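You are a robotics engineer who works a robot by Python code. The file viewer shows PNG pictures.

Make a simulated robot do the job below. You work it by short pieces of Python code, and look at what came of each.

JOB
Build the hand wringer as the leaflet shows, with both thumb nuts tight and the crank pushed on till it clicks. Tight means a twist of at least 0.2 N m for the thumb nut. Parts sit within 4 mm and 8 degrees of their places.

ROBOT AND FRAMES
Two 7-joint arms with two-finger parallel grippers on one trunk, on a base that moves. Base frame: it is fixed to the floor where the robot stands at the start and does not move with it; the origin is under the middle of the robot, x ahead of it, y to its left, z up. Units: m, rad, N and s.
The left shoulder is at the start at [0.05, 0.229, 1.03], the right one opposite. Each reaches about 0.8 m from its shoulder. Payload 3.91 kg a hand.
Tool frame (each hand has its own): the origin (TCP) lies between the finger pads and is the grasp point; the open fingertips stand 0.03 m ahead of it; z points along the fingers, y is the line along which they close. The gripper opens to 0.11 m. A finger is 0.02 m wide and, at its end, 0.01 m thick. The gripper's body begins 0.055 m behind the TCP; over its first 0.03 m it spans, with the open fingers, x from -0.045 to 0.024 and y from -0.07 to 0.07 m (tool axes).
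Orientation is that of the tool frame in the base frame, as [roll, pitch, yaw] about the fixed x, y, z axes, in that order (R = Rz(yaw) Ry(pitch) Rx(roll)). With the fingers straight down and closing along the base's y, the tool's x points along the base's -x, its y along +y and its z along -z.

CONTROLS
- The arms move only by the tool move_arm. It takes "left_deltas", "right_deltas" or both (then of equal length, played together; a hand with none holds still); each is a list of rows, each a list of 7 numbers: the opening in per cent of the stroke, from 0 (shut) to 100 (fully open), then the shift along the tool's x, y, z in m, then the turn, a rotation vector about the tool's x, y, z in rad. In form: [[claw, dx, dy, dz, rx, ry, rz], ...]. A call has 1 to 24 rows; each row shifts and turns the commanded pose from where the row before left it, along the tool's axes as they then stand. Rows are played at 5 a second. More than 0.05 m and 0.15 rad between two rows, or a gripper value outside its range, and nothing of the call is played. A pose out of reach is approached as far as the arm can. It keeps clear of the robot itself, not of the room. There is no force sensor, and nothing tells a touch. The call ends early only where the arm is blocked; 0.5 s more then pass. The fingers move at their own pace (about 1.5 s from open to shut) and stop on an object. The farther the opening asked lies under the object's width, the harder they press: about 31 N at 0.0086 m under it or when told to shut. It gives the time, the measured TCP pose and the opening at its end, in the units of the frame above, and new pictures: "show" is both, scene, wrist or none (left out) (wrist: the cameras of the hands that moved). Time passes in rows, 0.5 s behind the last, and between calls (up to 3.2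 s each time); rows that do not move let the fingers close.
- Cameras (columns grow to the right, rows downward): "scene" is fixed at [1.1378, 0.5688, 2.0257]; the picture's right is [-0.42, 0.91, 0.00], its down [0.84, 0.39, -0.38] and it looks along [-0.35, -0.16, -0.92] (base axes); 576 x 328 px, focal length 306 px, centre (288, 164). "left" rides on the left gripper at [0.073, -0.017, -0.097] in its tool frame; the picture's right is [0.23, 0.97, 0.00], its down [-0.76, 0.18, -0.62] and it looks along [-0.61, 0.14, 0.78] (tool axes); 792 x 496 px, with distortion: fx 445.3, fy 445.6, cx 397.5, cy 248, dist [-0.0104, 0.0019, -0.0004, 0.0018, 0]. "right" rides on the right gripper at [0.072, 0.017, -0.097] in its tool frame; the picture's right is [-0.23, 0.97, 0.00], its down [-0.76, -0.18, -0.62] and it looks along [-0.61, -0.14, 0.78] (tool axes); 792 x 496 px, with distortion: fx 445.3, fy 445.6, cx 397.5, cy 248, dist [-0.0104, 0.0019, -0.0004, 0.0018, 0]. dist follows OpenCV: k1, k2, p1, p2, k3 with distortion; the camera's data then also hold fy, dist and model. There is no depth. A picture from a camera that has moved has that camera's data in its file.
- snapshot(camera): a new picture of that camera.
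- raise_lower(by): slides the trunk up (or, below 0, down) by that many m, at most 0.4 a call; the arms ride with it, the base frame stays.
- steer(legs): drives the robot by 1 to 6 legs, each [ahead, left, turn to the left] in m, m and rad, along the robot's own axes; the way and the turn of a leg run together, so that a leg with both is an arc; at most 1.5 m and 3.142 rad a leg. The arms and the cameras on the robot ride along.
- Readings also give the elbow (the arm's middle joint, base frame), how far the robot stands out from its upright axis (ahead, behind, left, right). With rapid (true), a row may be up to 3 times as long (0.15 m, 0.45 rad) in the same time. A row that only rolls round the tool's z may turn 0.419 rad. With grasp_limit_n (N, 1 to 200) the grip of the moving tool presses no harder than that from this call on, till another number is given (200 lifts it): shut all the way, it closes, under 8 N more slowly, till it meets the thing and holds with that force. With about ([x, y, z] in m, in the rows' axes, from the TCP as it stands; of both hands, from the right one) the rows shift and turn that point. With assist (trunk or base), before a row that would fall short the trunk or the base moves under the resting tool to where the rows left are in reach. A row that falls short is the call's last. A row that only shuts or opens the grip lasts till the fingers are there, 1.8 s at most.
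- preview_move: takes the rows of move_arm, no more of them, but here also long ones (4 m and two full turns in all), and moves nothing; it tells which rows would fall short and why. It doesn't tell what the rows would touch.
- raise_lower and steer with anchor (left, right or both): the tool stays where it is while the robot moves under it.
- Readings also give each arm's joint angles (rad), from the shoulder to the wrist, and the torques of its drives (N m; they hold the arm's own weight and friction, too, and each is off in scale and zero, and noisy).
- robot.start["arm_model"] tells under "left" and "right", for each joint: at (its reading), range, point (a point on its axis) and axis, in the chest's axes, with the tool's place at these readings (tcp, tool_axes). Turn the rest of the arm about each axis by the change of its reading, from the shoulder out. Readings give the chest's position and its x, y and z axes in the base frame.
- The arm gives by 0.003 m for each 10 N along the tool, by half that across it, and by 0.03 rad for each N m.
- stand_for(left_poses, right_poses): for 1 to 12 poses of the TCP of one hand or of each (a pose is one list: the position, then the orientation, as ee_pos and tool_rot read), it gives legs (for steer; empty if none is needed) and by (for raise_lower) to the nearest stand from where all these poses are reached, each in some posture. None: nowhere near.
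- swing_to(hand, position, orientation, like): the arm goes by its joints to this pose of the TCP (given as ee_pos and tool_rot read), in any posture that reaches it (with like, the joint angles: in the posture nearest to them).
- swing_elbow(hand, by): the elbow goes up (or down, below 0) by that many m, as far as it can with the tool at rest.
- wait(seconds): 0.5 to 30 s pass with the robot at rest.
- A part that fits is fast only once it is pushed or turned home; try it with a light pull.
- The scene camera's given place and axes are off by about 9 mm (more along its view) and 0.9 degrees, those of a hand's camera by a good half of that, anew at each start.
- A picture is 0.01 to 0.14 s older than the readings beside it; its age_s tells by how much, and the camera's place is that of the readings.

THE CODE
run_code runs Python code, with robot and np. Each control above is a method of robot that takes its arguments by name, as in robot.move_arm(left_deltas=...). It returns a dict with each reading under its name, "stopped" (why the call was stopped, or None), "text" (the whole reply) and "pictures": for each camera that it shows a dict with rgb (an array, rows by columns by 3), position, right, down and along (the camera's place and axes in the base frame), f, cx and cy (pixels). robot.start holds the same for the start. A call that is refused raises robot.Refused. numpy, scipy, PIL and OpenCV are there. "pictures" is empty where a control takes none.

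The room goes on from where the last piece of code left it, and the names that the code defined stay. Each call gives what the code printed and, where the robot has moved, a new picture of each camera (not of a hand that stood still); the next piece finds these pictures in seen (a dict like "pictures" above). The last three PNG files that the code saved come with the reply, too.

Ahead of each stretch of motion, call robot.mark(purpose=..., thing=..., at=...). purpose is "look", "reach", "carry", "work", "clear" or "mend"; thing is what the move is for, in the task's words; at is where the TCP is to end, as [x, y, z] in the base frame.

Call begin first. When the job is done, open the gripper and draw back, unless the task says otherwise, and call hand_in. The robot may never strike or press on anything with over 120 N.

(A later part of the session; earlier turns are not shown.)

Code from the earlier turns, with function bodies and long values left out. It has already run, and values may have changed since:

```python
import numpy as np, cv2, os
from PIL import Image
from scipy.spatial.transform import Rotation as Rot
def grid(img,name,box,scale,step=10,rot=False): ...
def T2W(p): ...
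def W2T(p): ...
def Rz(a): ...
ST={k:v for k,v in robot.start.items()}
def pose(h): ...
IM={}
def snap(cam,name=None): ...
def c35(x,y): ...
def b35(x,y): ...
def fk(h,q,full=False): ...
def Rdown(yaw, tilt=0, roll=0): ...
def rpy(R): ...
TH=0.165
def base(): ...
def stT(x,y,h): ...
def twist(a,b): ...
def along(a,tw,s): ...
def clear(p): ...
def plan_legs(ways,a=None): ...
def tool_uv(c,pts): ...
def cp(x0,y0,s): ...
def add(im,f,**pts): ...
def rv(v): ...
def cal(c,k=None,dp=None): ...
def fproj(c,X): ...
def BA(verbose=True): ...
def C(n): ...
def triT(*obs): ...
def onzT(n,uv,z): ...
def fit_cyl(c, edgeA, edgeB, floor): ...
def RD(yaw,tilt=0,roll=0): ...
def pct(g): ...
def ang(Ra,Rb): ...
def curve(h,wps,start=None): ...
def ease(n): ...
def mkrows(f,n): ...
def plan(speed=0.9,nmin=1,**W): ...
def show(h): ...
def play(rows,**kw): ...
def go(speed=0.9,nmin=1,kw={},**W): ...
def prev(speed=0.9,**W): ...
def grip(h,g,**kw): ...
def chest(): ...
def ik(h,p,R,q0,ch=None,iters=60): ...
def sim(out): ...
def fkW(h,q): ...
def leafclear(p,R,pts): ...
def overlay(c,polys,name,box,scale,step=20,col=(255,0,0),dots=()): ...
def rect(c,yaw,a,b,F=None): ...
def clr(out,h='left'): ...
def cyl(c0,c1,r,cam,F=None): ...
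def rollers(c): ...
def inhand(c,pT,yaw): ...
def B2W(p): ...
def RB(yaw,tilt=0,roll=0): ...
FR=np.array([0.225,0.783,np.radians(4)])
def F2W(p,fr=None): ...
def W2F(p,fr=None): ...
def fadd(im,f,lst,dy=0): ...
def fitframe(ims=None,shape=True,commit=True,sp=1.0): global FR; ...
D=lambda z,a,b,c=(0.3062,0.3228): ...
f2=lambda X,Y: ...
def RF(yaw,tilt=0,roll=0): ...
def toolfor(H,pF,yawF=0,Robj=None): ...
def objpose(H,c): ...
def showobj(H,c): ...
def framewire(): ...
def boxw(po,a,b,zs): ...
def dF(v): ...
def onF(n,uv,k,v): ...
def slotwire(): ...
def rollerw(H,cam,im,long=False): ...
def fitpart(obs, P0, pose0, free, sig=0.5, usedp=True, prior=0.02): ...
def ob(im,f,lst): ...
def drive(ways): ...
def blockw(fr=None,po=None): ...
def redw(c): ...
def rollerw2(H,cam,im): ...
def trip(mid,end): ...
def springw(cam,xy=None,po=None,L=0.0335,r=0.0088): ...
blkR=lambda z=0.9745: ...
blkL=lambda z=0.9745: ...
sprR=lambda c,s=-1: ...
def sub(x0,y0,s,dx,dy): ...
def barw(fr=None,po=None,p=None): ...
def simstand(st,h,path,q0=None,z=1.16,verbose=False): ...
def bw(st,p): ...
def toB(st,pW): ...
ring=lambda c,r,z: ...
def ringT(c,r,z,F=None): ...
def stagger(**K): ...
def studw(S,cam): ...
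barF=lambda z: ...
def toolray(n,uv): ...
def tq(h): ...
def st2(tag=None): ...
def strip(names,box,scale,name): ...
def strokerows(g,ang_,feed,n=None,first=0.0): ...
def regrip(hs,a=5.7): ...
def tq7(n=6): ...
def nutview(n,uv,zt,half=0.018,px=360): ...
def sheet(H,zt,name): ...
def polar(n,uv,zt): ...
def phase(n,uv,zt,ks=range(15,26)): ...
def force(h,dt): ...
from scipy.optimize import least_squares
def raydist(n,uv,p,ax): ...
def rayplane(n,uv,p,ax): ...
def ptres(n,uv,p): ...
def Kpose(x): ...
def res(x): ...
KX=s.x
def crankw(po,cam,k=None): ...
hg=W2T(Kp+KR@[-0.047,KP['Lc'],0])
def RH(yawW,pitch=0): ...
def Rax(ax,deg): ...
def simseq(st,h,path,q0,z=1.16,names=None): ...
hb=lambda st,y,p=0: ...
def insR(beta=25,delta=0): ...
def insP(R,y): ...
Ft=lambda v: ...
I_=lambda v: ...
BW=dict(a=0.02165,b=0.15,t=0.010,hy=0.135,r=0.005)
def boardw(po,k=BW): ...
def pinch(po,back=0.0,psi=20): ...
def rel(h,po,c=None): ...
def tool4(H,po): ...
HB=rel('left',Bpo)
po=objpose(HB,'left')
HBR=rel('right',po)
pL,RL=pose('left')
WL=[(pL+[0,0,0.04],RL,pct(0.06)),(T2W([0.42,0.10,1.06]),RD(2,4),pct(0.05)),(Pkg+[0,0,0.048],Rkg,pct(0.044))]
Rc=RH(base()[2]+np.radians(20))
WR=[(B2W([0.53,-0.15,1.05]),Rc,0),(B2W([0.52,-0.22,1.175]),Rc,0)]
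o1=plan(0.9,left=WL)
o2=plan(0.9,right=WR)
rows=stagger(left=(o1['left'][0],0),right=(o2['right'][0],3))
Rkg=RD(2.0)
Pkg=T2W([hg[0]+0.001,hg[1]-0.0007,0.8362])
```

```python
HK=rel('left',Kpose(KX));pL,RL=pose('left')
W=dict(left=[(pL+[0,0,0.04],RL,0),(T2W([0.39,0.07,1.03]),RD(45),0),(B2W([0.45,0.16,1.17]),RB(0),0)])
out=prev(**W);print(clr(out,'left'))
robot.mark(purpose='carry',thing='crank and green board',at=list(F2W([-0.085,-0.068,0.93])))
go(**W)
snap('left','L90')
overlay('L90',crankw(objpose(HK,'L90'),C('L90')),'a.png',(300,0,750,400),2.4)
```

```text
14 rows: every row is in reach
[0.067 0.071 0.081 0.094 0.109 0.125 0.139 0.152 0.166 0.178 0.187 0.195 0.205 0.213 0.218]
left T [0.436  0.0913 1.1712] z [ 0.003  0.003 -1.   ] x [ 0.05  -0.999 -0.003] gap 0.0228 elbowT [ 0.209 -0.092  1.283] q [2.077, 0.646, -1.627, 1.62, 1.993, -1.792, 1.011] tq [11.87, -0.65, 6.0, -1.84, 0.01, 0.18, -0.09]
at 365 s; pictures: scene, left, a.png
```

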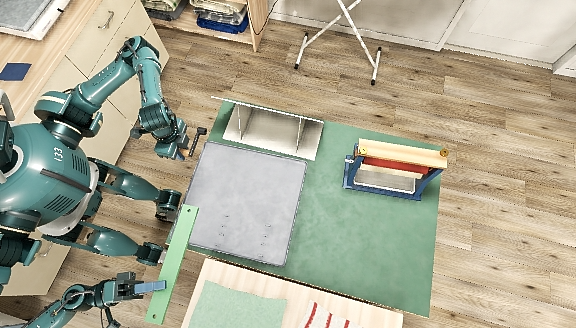

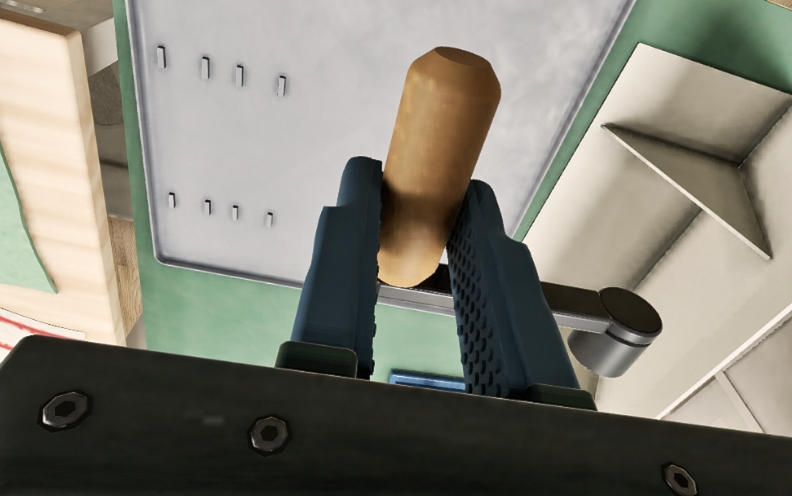

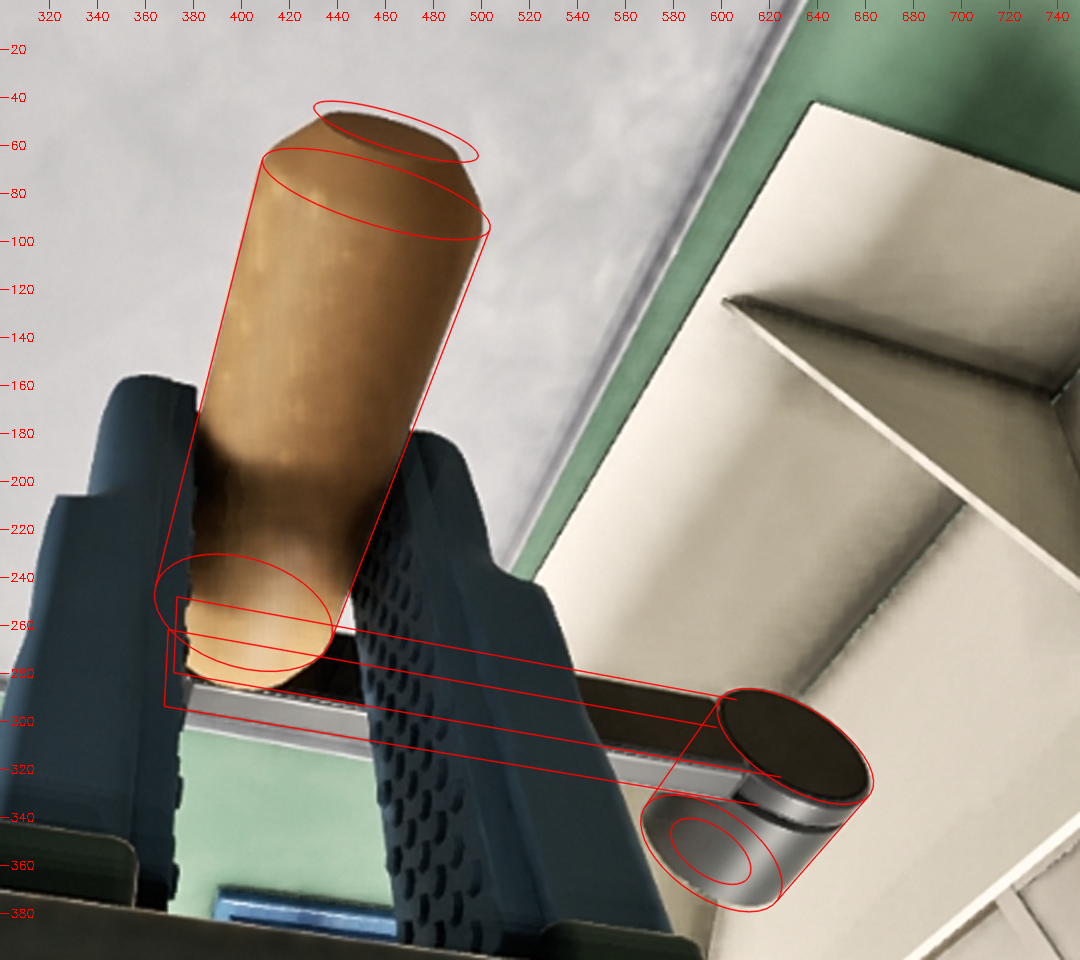

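```python
HBR=(np.array([HBR[0][0],-0.006,HBR[0][2]]),HBR[1])
yF=TH+FR[2];RFr=Rz(yF)
Bf=lambda dx=0,dz=0:(F2W([-0.0599+dx,0,0.9238+0.012+dz]),RFr)
RKf=RFr@np.array([[0,0,-1.],[1,0,0],[0,-1,0]])     # columns a=+Y, b=-Z, c=-X
Kf=lambda y:(F2W([0,y,0.919]),RKf)
def mkHKR(beta,delta,ga=-0.0135,dep=0.02):
    R=insR(beta,delta);g=Kf(0)[0]+ga*RKf[:,0];p=g-dep*R[:,2];return (Kf(0)[0]-p)@R,R.T@RKf
HKR=mkHKR(25,8)
def Khand(st,pB,th,roll=0):
    b=np.array([np.cos(st[2]+np.radians(th)),np.sin(st[2]+np.radians(th)),0]);c=np.array([0,0,-1.]);R=Rax(b,roll)@np.stack([np.cross(b,c),b,c],1);return bw(st,pB),R
back=lambda t,d:(t[0]-d*t[1][:,2],t[1])
for (sx,sy,sh) in((-0.37,0.76,6),):
  stA=stT(sx,sy,np.radians(sh));cur=lambda h:(bw(stA,toB(base(),pose(h)[0])),Rz(stA[2]-base()[2])@pose(h)[1])
  q1=simseq(stA,'right',[cur('right'),tool4(HBR,Bf(-0.05,0.15)),tool4(HBR,Bf(-0.005,0.03)),tool4(HBR,Bf()),back(tool4(HBR,Bf()),0.05)],ST['right_joint angles'],names=['front','hover','place','back'])
  for z,pB,th,roll in((1.16,[0.47,0.0,1.10],10,0),(1.25,[0.47,0.0,1.10],10,0),(1.25,[0.46,0.02,1.10],20,0),(1.25,[0.44,0.02,1.03],20,0),(1.25,[0.47,0.0,1.10],5,-20)):
    Kh=Khand(stA,pB,th,roll);print(z,pB,th,roll,'hubT',W2T(Kh[0]).round(3),'leftT',W2T(tool4(HK,Kh)[0]).round(3))
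    q2=simseq(stA,'right',[back(tool4(HBR,Bf()),0.05),back(tool4(HKR,Kh),0.05),tool4(HKR,Kh)],q1,z=z,names=['pre','take'])
    simseq(stA,'left',[cur('left'),tool4(HK,Kh)],ST['left_joint angles'],z=z,names=['give'])
```

```text
front      tcpB [ 0.45 -0.1   1.08] elB [ 0.26 -0.45  1.15] q [ 1.57  0.87 -1.93  2.45 -0.36 -1.31  0.24] err 0.000 leaf 0.103 minj6 0.62 dq 0.07
  hover      tcpB [ 0.5  -0.11  0.96] elB [ 0.28 -0.43  1.09] q [ 1.33  0.76 -2.04  2.1  -0.69 -1.22  0.46] err 0.000 leaf 0.104 minj6 1.22 dq 0.04
  place      tcpB [ 0.5  -0.11  0.93] elB [ 0.28 -0.42  1.08] q [ 1.27  0.73 -2.06  2.01 -0.75 -1.22  0.52] err 0.000 leaf 0.092 minj6 1.22 dq 0.01
  back       tcpB [ 0.45 -0.12  0.93] elB [ 0.26 -0.44  1.08] q [ 1.23  0.81 -2.11  2.15 -0.84 -1.31  0.49] err 0.000 leaf 0.092 minj6 1.22 dq 0.01
1.16 [0.47, 0.0, 1.1] 10 0 hubT [0.097 0.809 1.1  ] leftT [0.192 0.788 1.121]
  pre        tcpB [ 0.42 -0.05  1.11] elB [ 0.26 -0.46  1.19] q [ 1.74  0.88 -1.88  2.5  -0.05 -0.98  0.21] err 0.007 leaf 0.094 minj6 0.98 dq 0.10
  take       tcpB [ 0.46 -0.02  1.1 ] elB [ 0.29 -0.43  1.18] q [ 1.7   0.76 -1.84  2.35 -0.04 -0.96  0.21] err 0.007 leaf 0.179 minj6 0.96 dq 0.02
  give       tcpB [ 0.56 -0.03  1.12] elB [0.33 0.17 1.27] q [ 1.95 -0.14 -1.86  0.64  2.09 -1.67  2.52] err 0.000 leaf 0.281 minj6 1.64 dq 0.16
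1.25 [0.47, 0.0, 1.1] 10 0 hubT [0.097 0.809 1.1  ] leftT [0.192 0.788 1.121]
  pre        tcpB [ 0.42 -0.05  1.11] elB [ 0.27 -0.45  1.23] q [ 1.53  0.83 -2.06  2.43 -0.46 -1.04  0.34] err 0.000 leaf 0.094 minj6 1.04 dq 0.08
  take       tcpB [ 0.46 -0.02  1.1 ] elB [ 0.3  -0.42  1.23] q [ 1.53  0.7  -2.01  2.26 -0.4  -1.    0.38] err 0.000 leaf 0.189 minj6 1.00 dq 0.02
  give       tcpB [ 0.56 -0.03  1.12] elB [0.35 0.19 1.32] q [ 1.81 -0.07 -1.85  0.82  1.97 -1.5   2.61] err 0.000 leaf 0.281 minj6 1.49 dq 0.16
1.25 [0.46, 0.02, 1.1] 20 0 hubT [0.085 0.828 1.1  ] leftT [0.182 0.824 1.121]
  pre        tcpB [ 0.42 -0.04  1.11] elB [ 0.27 -0.45  1.25] q [ 1.61  0.86 -2.12  2.37 -0.56 -0.8   0.46] err 0.000 leaf 0.094 minj6 0.80 dq 0.07
  take       tcpB [ 0.45 -0.01  1.1 ] elB [ 0.3  -0.42  1.25] q [ 1.6   0.7  -2.07  2.22 -0.51 -0.8   0.49] err 0.000 leaf 0.184 minj6 0.80 dq 0.02
  give       tcpB [0.56 0.01 1.12] elB [0.35 0.23 1.33] q [ 1.85  0.07 -1.87  1.    1.97 -1.46  2.81] err 0.000 leaf 0.310 minj6 1.46 dq 0.17
1.25 [0.44, 0.02, 1.03] 20 0 hubT [0.065 0.826 1.03 ] leftT [0.162 0.822 1.051]
  pre        tcpB [ 0.4  -0.04  1.04] elB [ 0.27 -0.44  1.2 ] q [ 1.42  0.8  -2.2   2.29 -0.83 -0.9   0.54] err 0.000 leaf 0.094 minj6 0.90 dq 0.05
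  take       tcpB [ 0.43 -0.01  1.03] elB [ 0.3  -0.41  1.2 ] q [ 1.41  0.66 -2.14  2.15 -0.74 -0.88  0.56] err 0.000 leaf 0.164 minj6 0.88 dq 0.01
  give       tcpB [0.54 0.01 1.05] elB [0.36 0.25 1.3 ] q [ 1.75  0.12 -1.91  1.16  1.88 -1.33  2.91] err 0.000 leaf 0.280 minj6 1.33 dq 0.18
1.25 [0.47, 0.0, 1.1] 5 -20 hubT [0.097 0.809 1.1  ] leftT [0.188 0.79  1.136]
  pre        tcpB [ 0.41 -0.04  1.12] elB [ 0.3  -0.41  1.25] q [ 1.61  0.68 -1.97  2.48 -0.06 -1.32 -0.07] err 0.000 leaf 0.094 minj6 1.28 dq 0.12
  take       tcpB [ 0.45 -0.02  1.11] elB [ 0.32 -0.39  1.25] q [ 1.59  0.6  -1.95  2.3  -0.05 -1.21 -0.06] err 0.000 leaf 0.202 minj6 1.21 dq 0.02
  give       tcpB [ 0.56 -0.03  1.14] elB [0.35 0.26 1.32] q [ 1.8   0.17 -1.77  1.1   2.07 -1.23  2.52] err 0.000 leaf 0.286 minj6 1.23 dq 0.14
at 365 s; pictures: none, as the robot has not moved
```

```python
mid=stT(-0.33,-0.31,np.radians(30));end=stT(-0.365,0.76,np.radians(6))
trip(mid,end)
snap('left','L91');snap('right','R91');show('left');show('right')
po=objpose(HBR,'right');print(W2F(po[0]))
overlay('L91',framewire()+boardw(po),'a.png',(0,0,792,400),1.6,step=50)
```

```text
leg [-0.441  0.898 -1.099] clear table/cab [0.349 0.396]
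at [-0.3281 -0.3064] 30.0 clock 372.6
leg [ 0.296  1.033 -0.418] clear table/cab [0.365 0.554]
at [-0.3649  0.7824] 4.6 clock 382.1
left T [0.0709 0.9824 1.1704] z [ 0.001 -0.004 -1.   ] x [-0.997 -0.08  -0.001] gap 0.0228 elbowT [-0.118  1.204  1.283] q [2.075, 0.646, -1.627, 1.621, 1.991, -1.791, 1.009] tq [12.23, -0.97, 5.87, -2.09, 0.1, 0.14, -0.03]
right T [0.1719 0.6074 1.1733] z [0.908 0.418 0.002] x [ 0.419 -0.908 -0.003] gap 0.0116 elbowT [-0.166  0.276  1.187] q [1.892, 1.283, -1.876, 2.272, -0.012, -0.627, 0.103] tq [8.63, -2.0, 6.24, -0.03, -0.68, -0.23, 0.1]
[-0.0359 -0.101   1.1795]
at 382 s; pictures: scene, right, left, a.png
```

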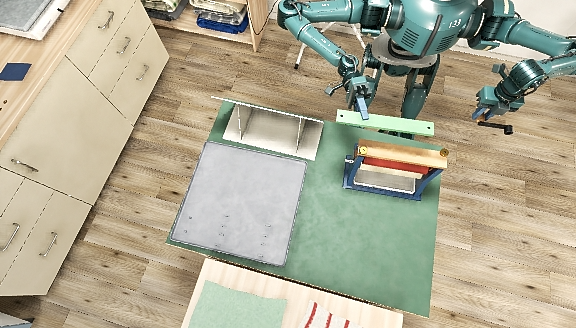

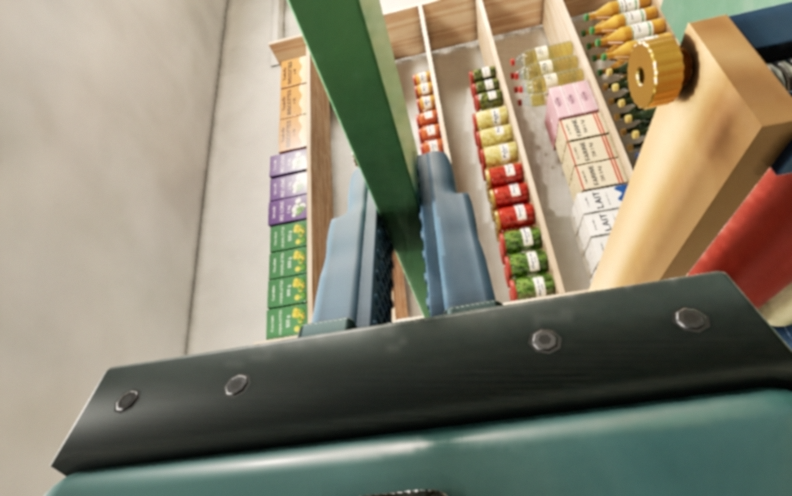

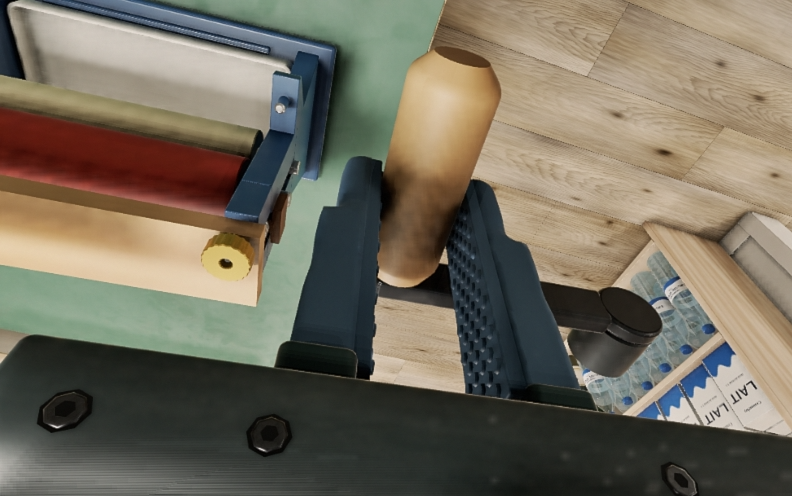

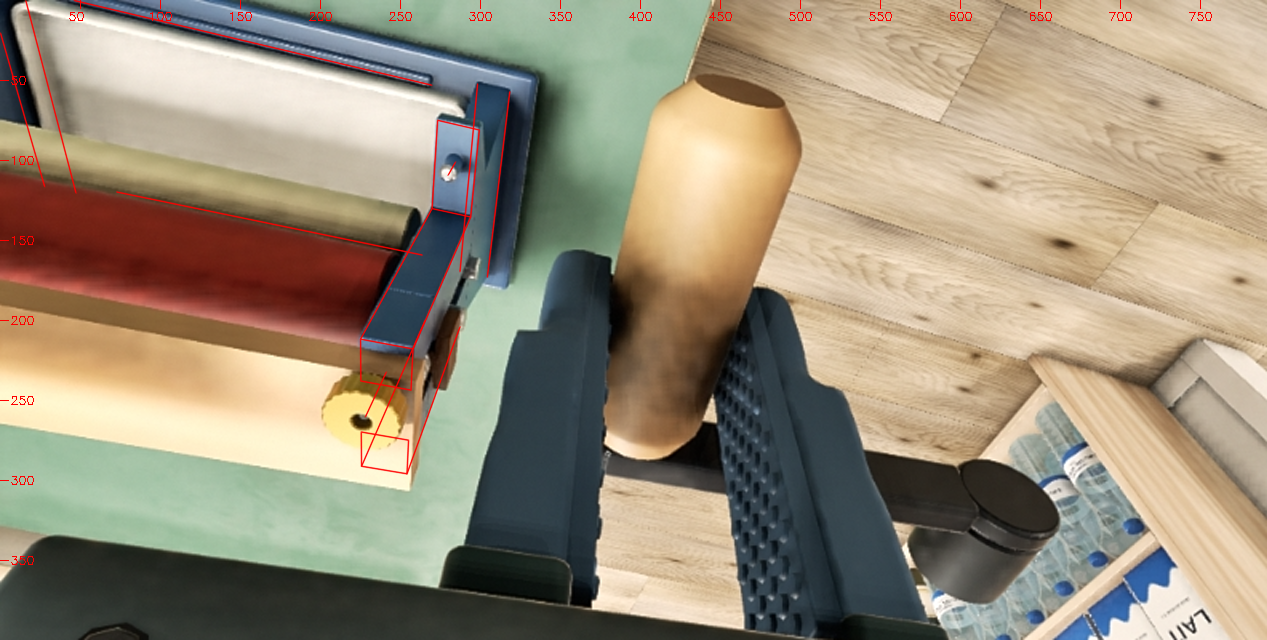

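```python
def camat(n,p,R):
    c=dict(C(n));R0,p0=c['tR'],c['tp'];M=R@R0.T
    c['position']=p+M@(c['position']-p0)
    for k in('right','down','along'): c[k]=M@c[k]
    c['tp'],c['tR']=p,R;return c
pins=np.array([F2W([-0.0599,s*0.1352,0.955]) for s in(1,-1)])
for x,y,z,yw in((0.07,0.80,1.15,0),(0.07,0.82,1.15,0),(0.08,0.81,1.14,15),(0.08,0.81,1.14,25)):
    print(x,y,z,yw,fproj(camat('L91',T2W([x,y,z]),RF(yw)),pins).round().tolist())
WR=[(*tool4(HBR,Bf(-0.033,0.17)),0),(*tool4(HBR,Bf(-0.02,0.07)),0),(*tool4(HBR,Bf(-0.002,0.024)),0)]
WR[0]=(WR[0][0]+dF([0,-0.03,0]),WR[0][1],0)
o2=prev(speed=0.8,right=WR);sim(o2);print(clr(o2,'right'))
for p,R,g in o2['right'][1]: print(W2F(p+R@HBR[0]).round(3),end=' ')
```

```text
0.07 0.8 1.15 0 [[514.0, 199.0], [133.0, 122.0]]
0.07 0.82 1.15 0 [[489.0, 192.0], [101.0, 113.0]]
0.08 0.81 1.14 15 [[470.0, 211.0], [69.0, 23.0]]
0.08 0.81 1.14 25 [[443.0, 218.0], [52.0, -47.0]]
9 rows: every row is in reach
right 0 tcp [0.172 0.607 1.173] wr [-0.001  0.528  1.173] el [-0.166  0.277  1.188] q [ 1.89  1.28 -1.88  2.27 -0.01 -0.62  0.1 ] 0.0
right 3 tcp [0.113 0.662 1.121] wr [-0.061  0.585  1.12 ] el [-0.128  0.297  1.174] q [ 1.72  1.16 -1.91  2.48 -0.24 -1.    0.21] 0.0
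right 6 tcp [0.116 0.7   1.026] wr [-0.058  0.624  1.026] el [-0.074  0.341  1.127] q [ 1.45  0.92 -2.    2.33 -0.57 -1.18  0.35] 0.0
right 9 tcp [0.137 0.706 0.954] wr [-0.036  0.63   0.953] el [-0.061  0.364  1.092] q [ 1.3   0.82 -2.04  2.11 -0.75 -1.17  0.49] 0.0
[0.107 0.116 0.13  0.138 0.136 0.128 0.121 0.114 0.107 0.103]
[-0.036 -0.101  1.18 ] [-0.05  -0.088  1.171] [-0.075 -0.063  1.151] [-0.09  -0.042  1.127] [-0.092 -0.028  1.1  ] [-0.088 -0.015  1.068] [-0.083 -0.005  1.032] [-0.078  0.001  0.998] [-0.068  0.001  0.973] [-0.062  0.     0.96 ]
at 382 s; pictures: scene
```

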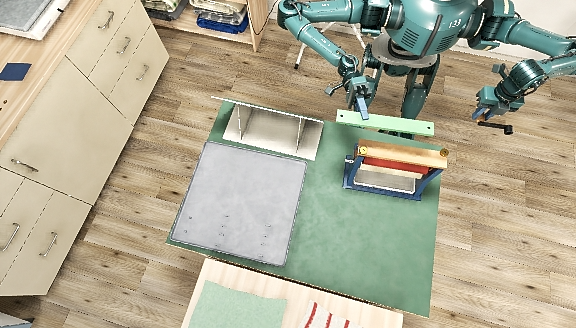

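```python
WR=[(*tool4(HBR,Bf(-0.026,0.17)),0),(*tool4(HBR,Bf(-0.017,0.07)),0),(*tool4(HBR,Bf(-0.001,0.024)),0)]
WR[0]=(WR[0][0]+dF([0,-0.03,0]),WR[0][1],0)
o2=plan(0.75,right=WR);o1=plan(0.8,left=[(T2W([0.075,0.778,1.15]),RF(0),0)])
rows=stagger(right=(o2['right'][0],0),left=(o1['left'][0],len(o2['right'][0])-3))
print(len(rows['left']),robot.preview_move(left_deltas=rows['left'],right_deltas=rows['right'])['text'])
robot.mark(purpose='carry',thing='green board',at=list(tool4(HBR,Bf())[0]))
play(rows)
snap('left','L92');snap('right','R92')
po=objpose(HBR,'right');print(W2F(po[0]))
pinw=lambda cam:sum([cyl([-0.0599,s*0.1352,0.9238],[-0.0599,s*0.1352,0.9406],0.004,cam,F2W) for s in(1,-1)],[])
overlay('L92',framewire()+boardw(po),'a.png',(100,50,280,200),6)
overlay('L92',framewire()+boardw(po),'b.png',(460,120,640,270),6)
```

```text
13 every row is in reach
right T [0.1402 0.7069 0.9539] z [0.916 0.401 0.005] x [ 0.401 -0.916  0.001] gap 0.0116 elbowT [-0.062  0.365  1.087] q [1.285, 0.819, -2.016, 2.098, -0.747, -1.164, 0.478] tq [11.32, 1.24, 5.36, 2.95, -0.92, -0.62, 0.05]
left T [0.0747 0.7748 1.1503] z [ 0.    -0.002 -1.   ] x [-0.997 -0.074  0.   ] gap 0.0228 elbowT [-0.054  1.046  1.301] q [2.035, 0.086, -1.607, 1.335, 2.021, -1.679, 1.255] tq [13.38, 2.49, 5.77, -1.99, 0.06, 0.17, -0.02]
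[-0.0589  0.0002  0.9601]
at 385 s; pictures: scene, right, left, a.png, b.png
```

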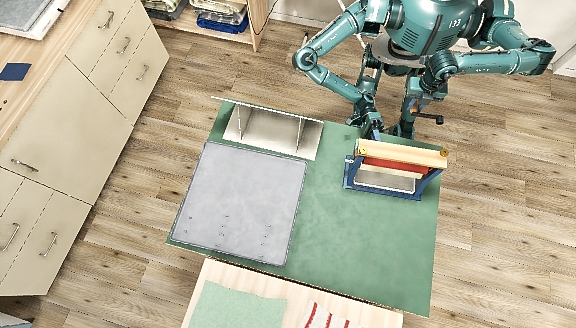

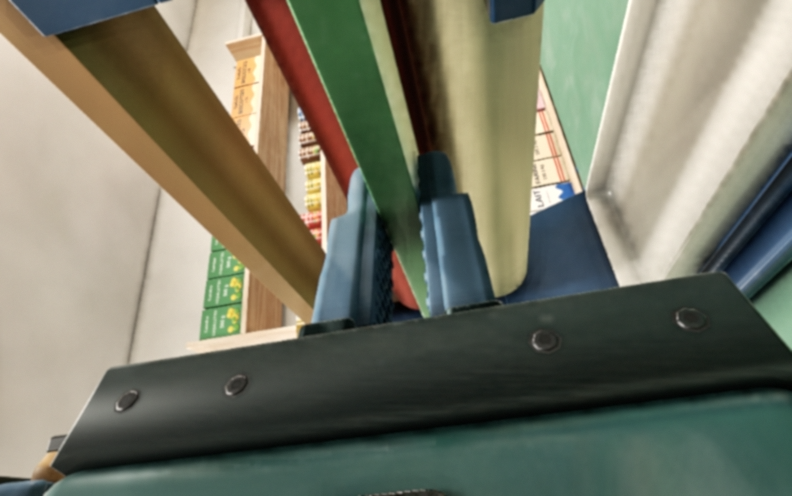

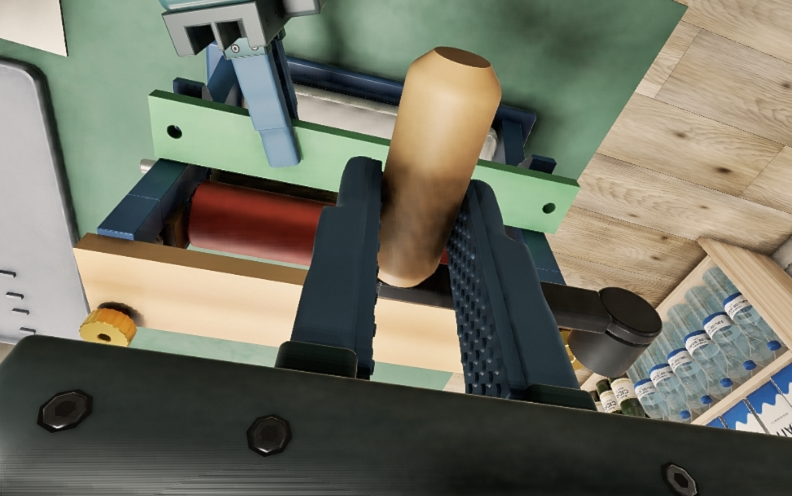

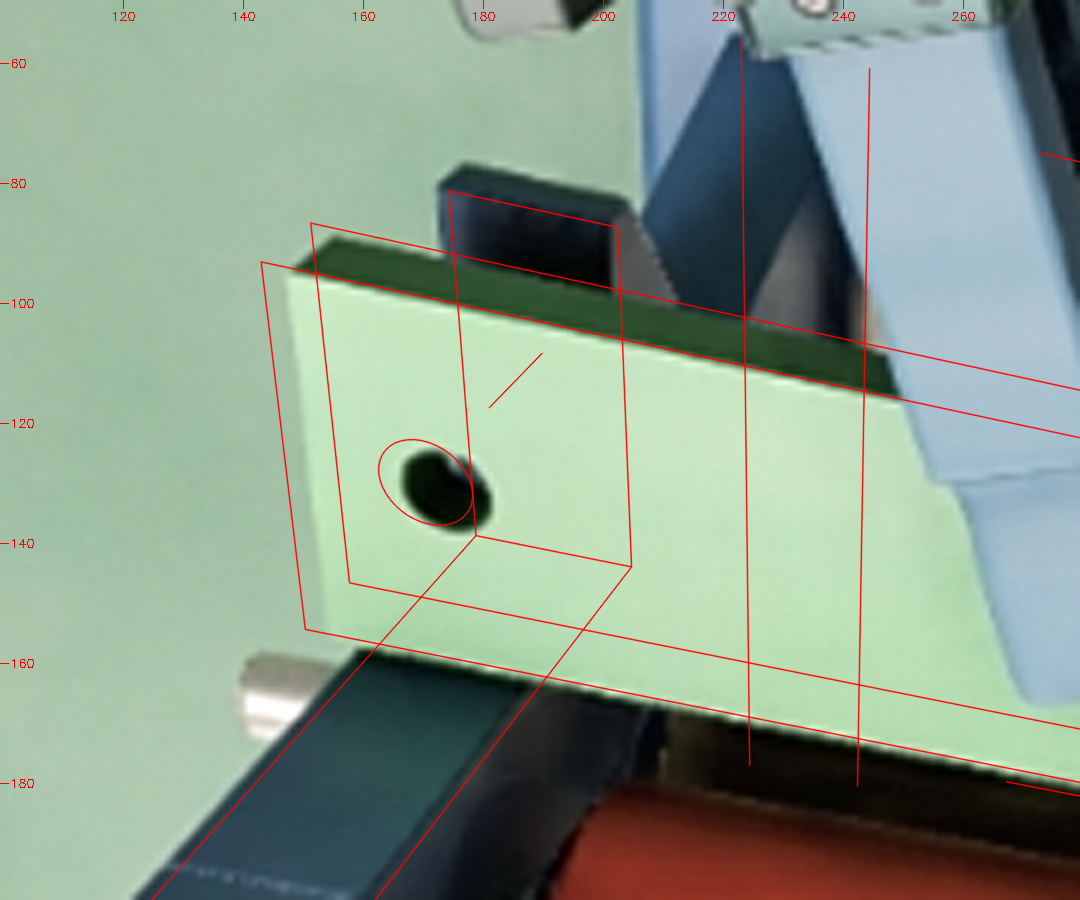

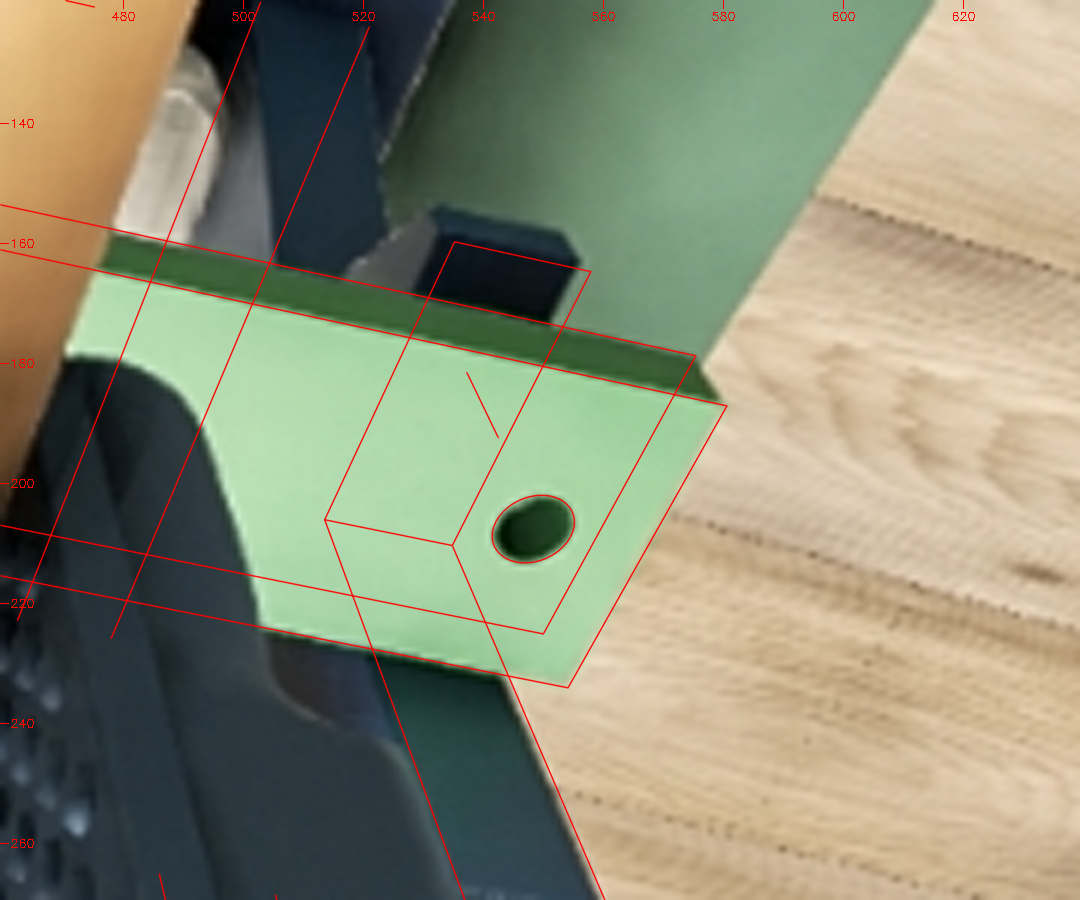

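```python
A=cp(100,50,6);Bq=cp(460,120,6)
def fit6(n,po,obs,sp=0.003,sr=0.01,spx=0.4):
    # obs: list of (point in object frame, uv); returns fitted pose with a prior at po
    c=C(n) if isinstance(n,str) else n;X=np.array([o[0] for o in obs],float);U=np.array([o[1] for o in obs],float)
    mk=lambda x:(po[0]+x[:3],Rot.from_rotvec(x[3:]).as_matrix()@po[1])
    def r(x):
        p,R=mk(x);return np.concatenate([((fproj(c,p+X@R.T)-U)/spx).ravel(),x[:3]/sp,x[3:]/sr])
    s=least_squares(r,np.zeros(6),x_scale=.001);return mk(s.x),(r(s.x)[:-6]*spx).round(1)
grid(IM['L92']['rgb'],'a.png',(60,200,200,360),6,step=20)
Fpo=(F2W([0,0,0.92]),RFr)
fo=lambda x,y,z:(x,y,z-0.92)
obsF=[(fo(-0.0776,-0.1448,0.9238),A(437,188)),(fo(-0.0776,-0.1256,0.9238),A(613,217)),(fo(-0.0776,0.1256,0.9238),Bq(440,238)),(fo(-0.0776,0.1448,0.9238),Bq(583,264))]
obsB=[((0,-0.1352,0),A(446,491)),((0,0.1352,0),Bq(533,529)),((-0.02165,-0.15,0),A(286,274)),((-0.02165,0.15,0),Bq(721,403)),((0.02165,0.15,0),Bq(562,686)),((-0.02165,-0.15,-0.012),A(331,237)),((-0.02165,0.15,-0.012),Bq(698,358))]
def report(n,obsF,obsB,po):
    Ff,r1=fit6(n,Fpo,obsF,0.002,0.004);Bfit,r2=fit6(n,po,obsB,0.003,0.01);print(r1,r2)
    print('frame shift',(W2F(Ff[0])-[0,0,.92]).round(4),np.degrees(Rot.from_matrix(RFr.T@Ff[1]).as_rotvec()).round(2))
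    for s in(1,-1): print('hole',s,((Bfit[0]+Bfit[1]@[0,s*0.1352,-0.012]-Ff[0])@Ff[1]+[0,0,.92]).round(4))
    print('board rot',np.degrees(Rot.from_matrix(Ff[1].T@Bfit[1]).as_rotvec()).round(2));return Ff,Bfit
report('L92',obsF,obsB,po);
```

```text
[ 0.5 -0.6 -0.6  0.7  0.6 -0.4 -0.5  0.3] [-0.1  0.1 -0.1 -0.  -0.2  0.1  0.3  0.5  0.7 -0.1  0.3 -0.3 -0.9 -0.3]
frame shift [-0.0001 -0.0013 -0.0008] [-0.01 -0.01 -0.02]
hole 1 [-0.0572  0.1377  0.9464]
hole -1 [-0.0572 -0.1327  0.9462]
board rot [0.04 0.16 0.01]
at 385 s; pictures: a.png
```

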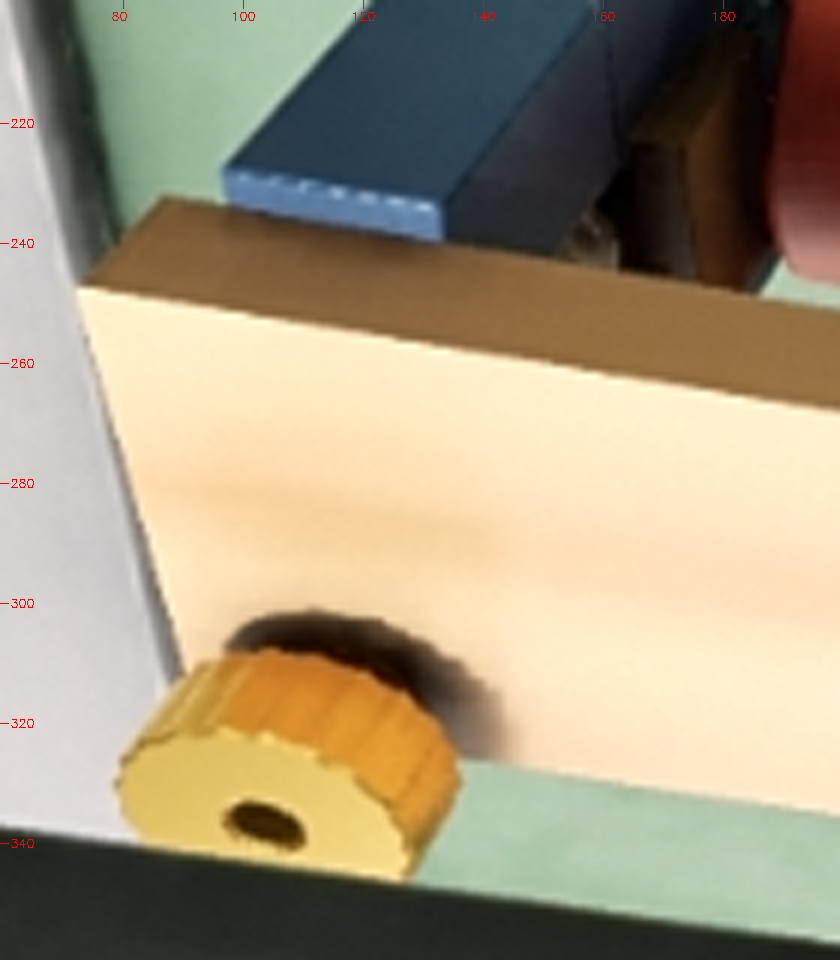

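```python
pR,RR=pose('right');c_=dF([-0.0028,-0.0025,0]);t0={h:tq(h) for h in('left','right')}
go(speed=0.5,nmin=5,right=[(pR+c_+[0,0,-0.002],RR,0),(pR+c_+[0,0,-0.012],RR,0)])
snap('left','L93');snap('right','R93');print((tq('right')-t0['right']).round(2))
im1=grid(IM['L93']['rgb'],None,(130,70,230,170),6,20);im2=grid(IM['L93']['rgb'],None,(495,140,595,240),6,20)
Image.fromarray(np.hstack([im1,im2])).save('a.png')
strip(['R92','R93'],(280,0,520,330),2,'b.png')
```

```text
right T [0.1364 0.7035 0.943 ] z [0.916 0.402 0.004] x [ 0.402 -0.916  0.   ] gap 0.0116 elbowT [-0.064  0.366  1.082] q [1.267, 0.813, -2.04, 2.08, -0.785, -1.176, 0.504] tq [9.71, 1.07, 4.39, 3.11, -0.95, -0.56, 0.17]
[-1.61 -0.17 -0.97  0.16 -0.03  0.06  0.12]
at 386 s; pictures: scene, right, a.png, b.png
```

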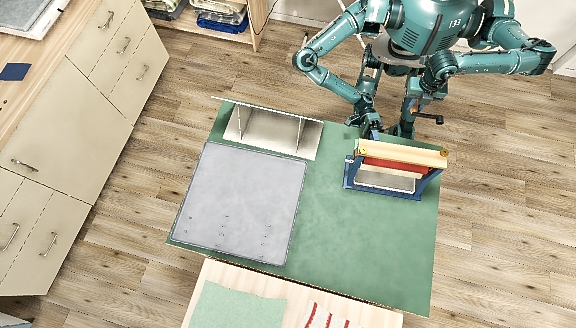

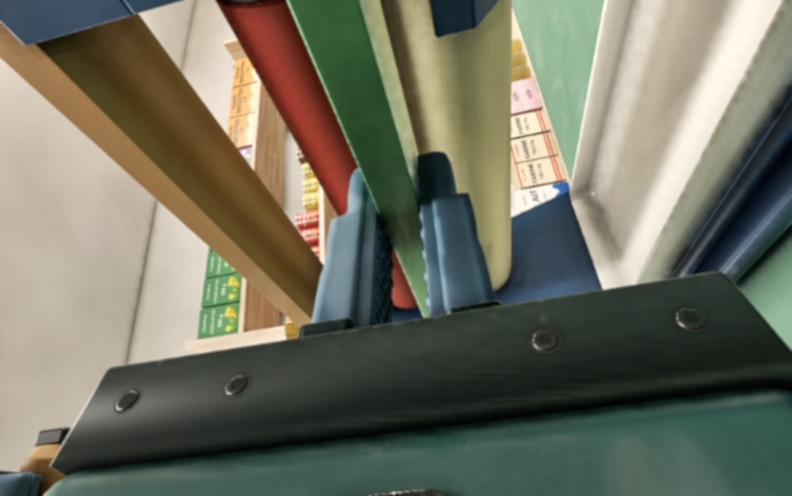

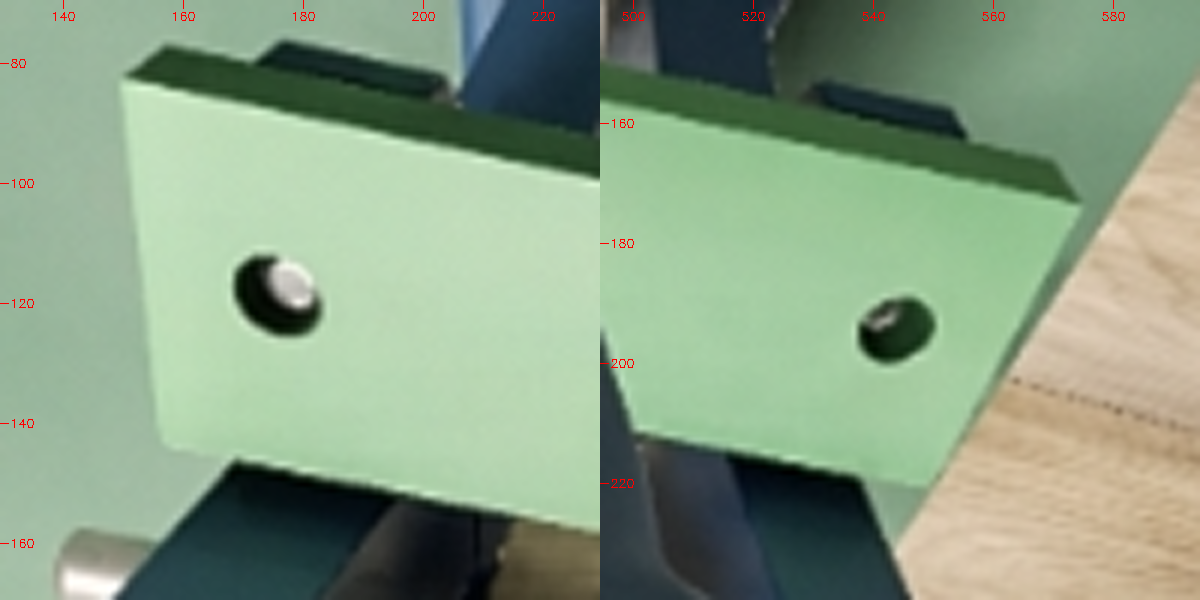

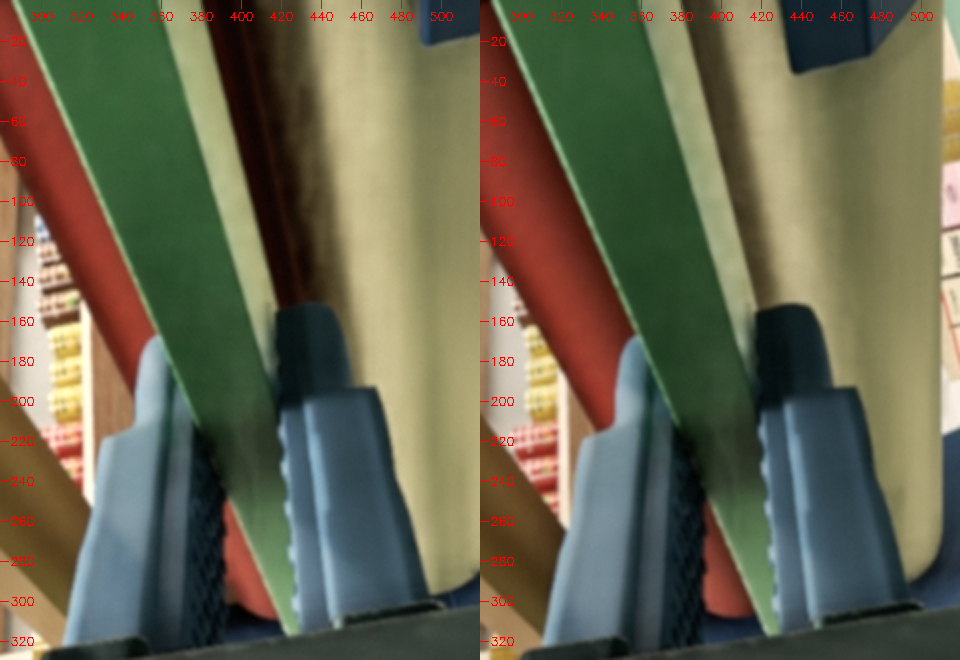

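```python
pR,RR=pose('right')
go(speed=0.5,nmin=3,right=[(pR+[0,0,-0.011],RR,0)])
snap('left','L94');print((tq('right')-t0['right']).round(2))
robot.mark(purpose='clear',thing='green board',at=list(pose('right')[0]-0.05*RR[:,2]))
grip('right',pct(0.036))
snap('left','L95');snap('right','R95')
ims=[]
for n in('L94','L95'):
    ims.append(np.hstack([overlay(n,boardw(Bf()),None,(130,55,230,155),5),overlay(n,boardw(Bf()),None,(490,130,590,230),5)]))
Image.fromarray(np.vstack(ims)).save('a.png')
```

```text
right T [0.1365 0.7045 0.9328] z [0.916 0.402 0.004] x [ 0.402 -0.916 -0.001] gap 0.0116 elbowT [-0.065  0.367  1.079] q [1.239, 0.799, -2.04, 2.049, -0.812, -1.18, 0.525] tq [9.68, 0.97, 5.05, 3.07, -0.83, -0.65, 0.05]
[-1.64 -0.27 -0.31  0.12  0.09 -0.03  0.  ]
right T [0.1366 0.7045 0.9328] z [0.916 0.402 0.004] x [ 0.402 -0.916 -0.001] gap 0.0355 elbowT [-0.065  0.367  1.079] q [1.239, 0.799, -2.04, 2.049, -0.812, -1.18, 0.525] tq [10.07, 1.43, 4.68, 2.72, -0.78, -0.53, 0.04]
at 388 s; pictures: scene, right, a.png
```

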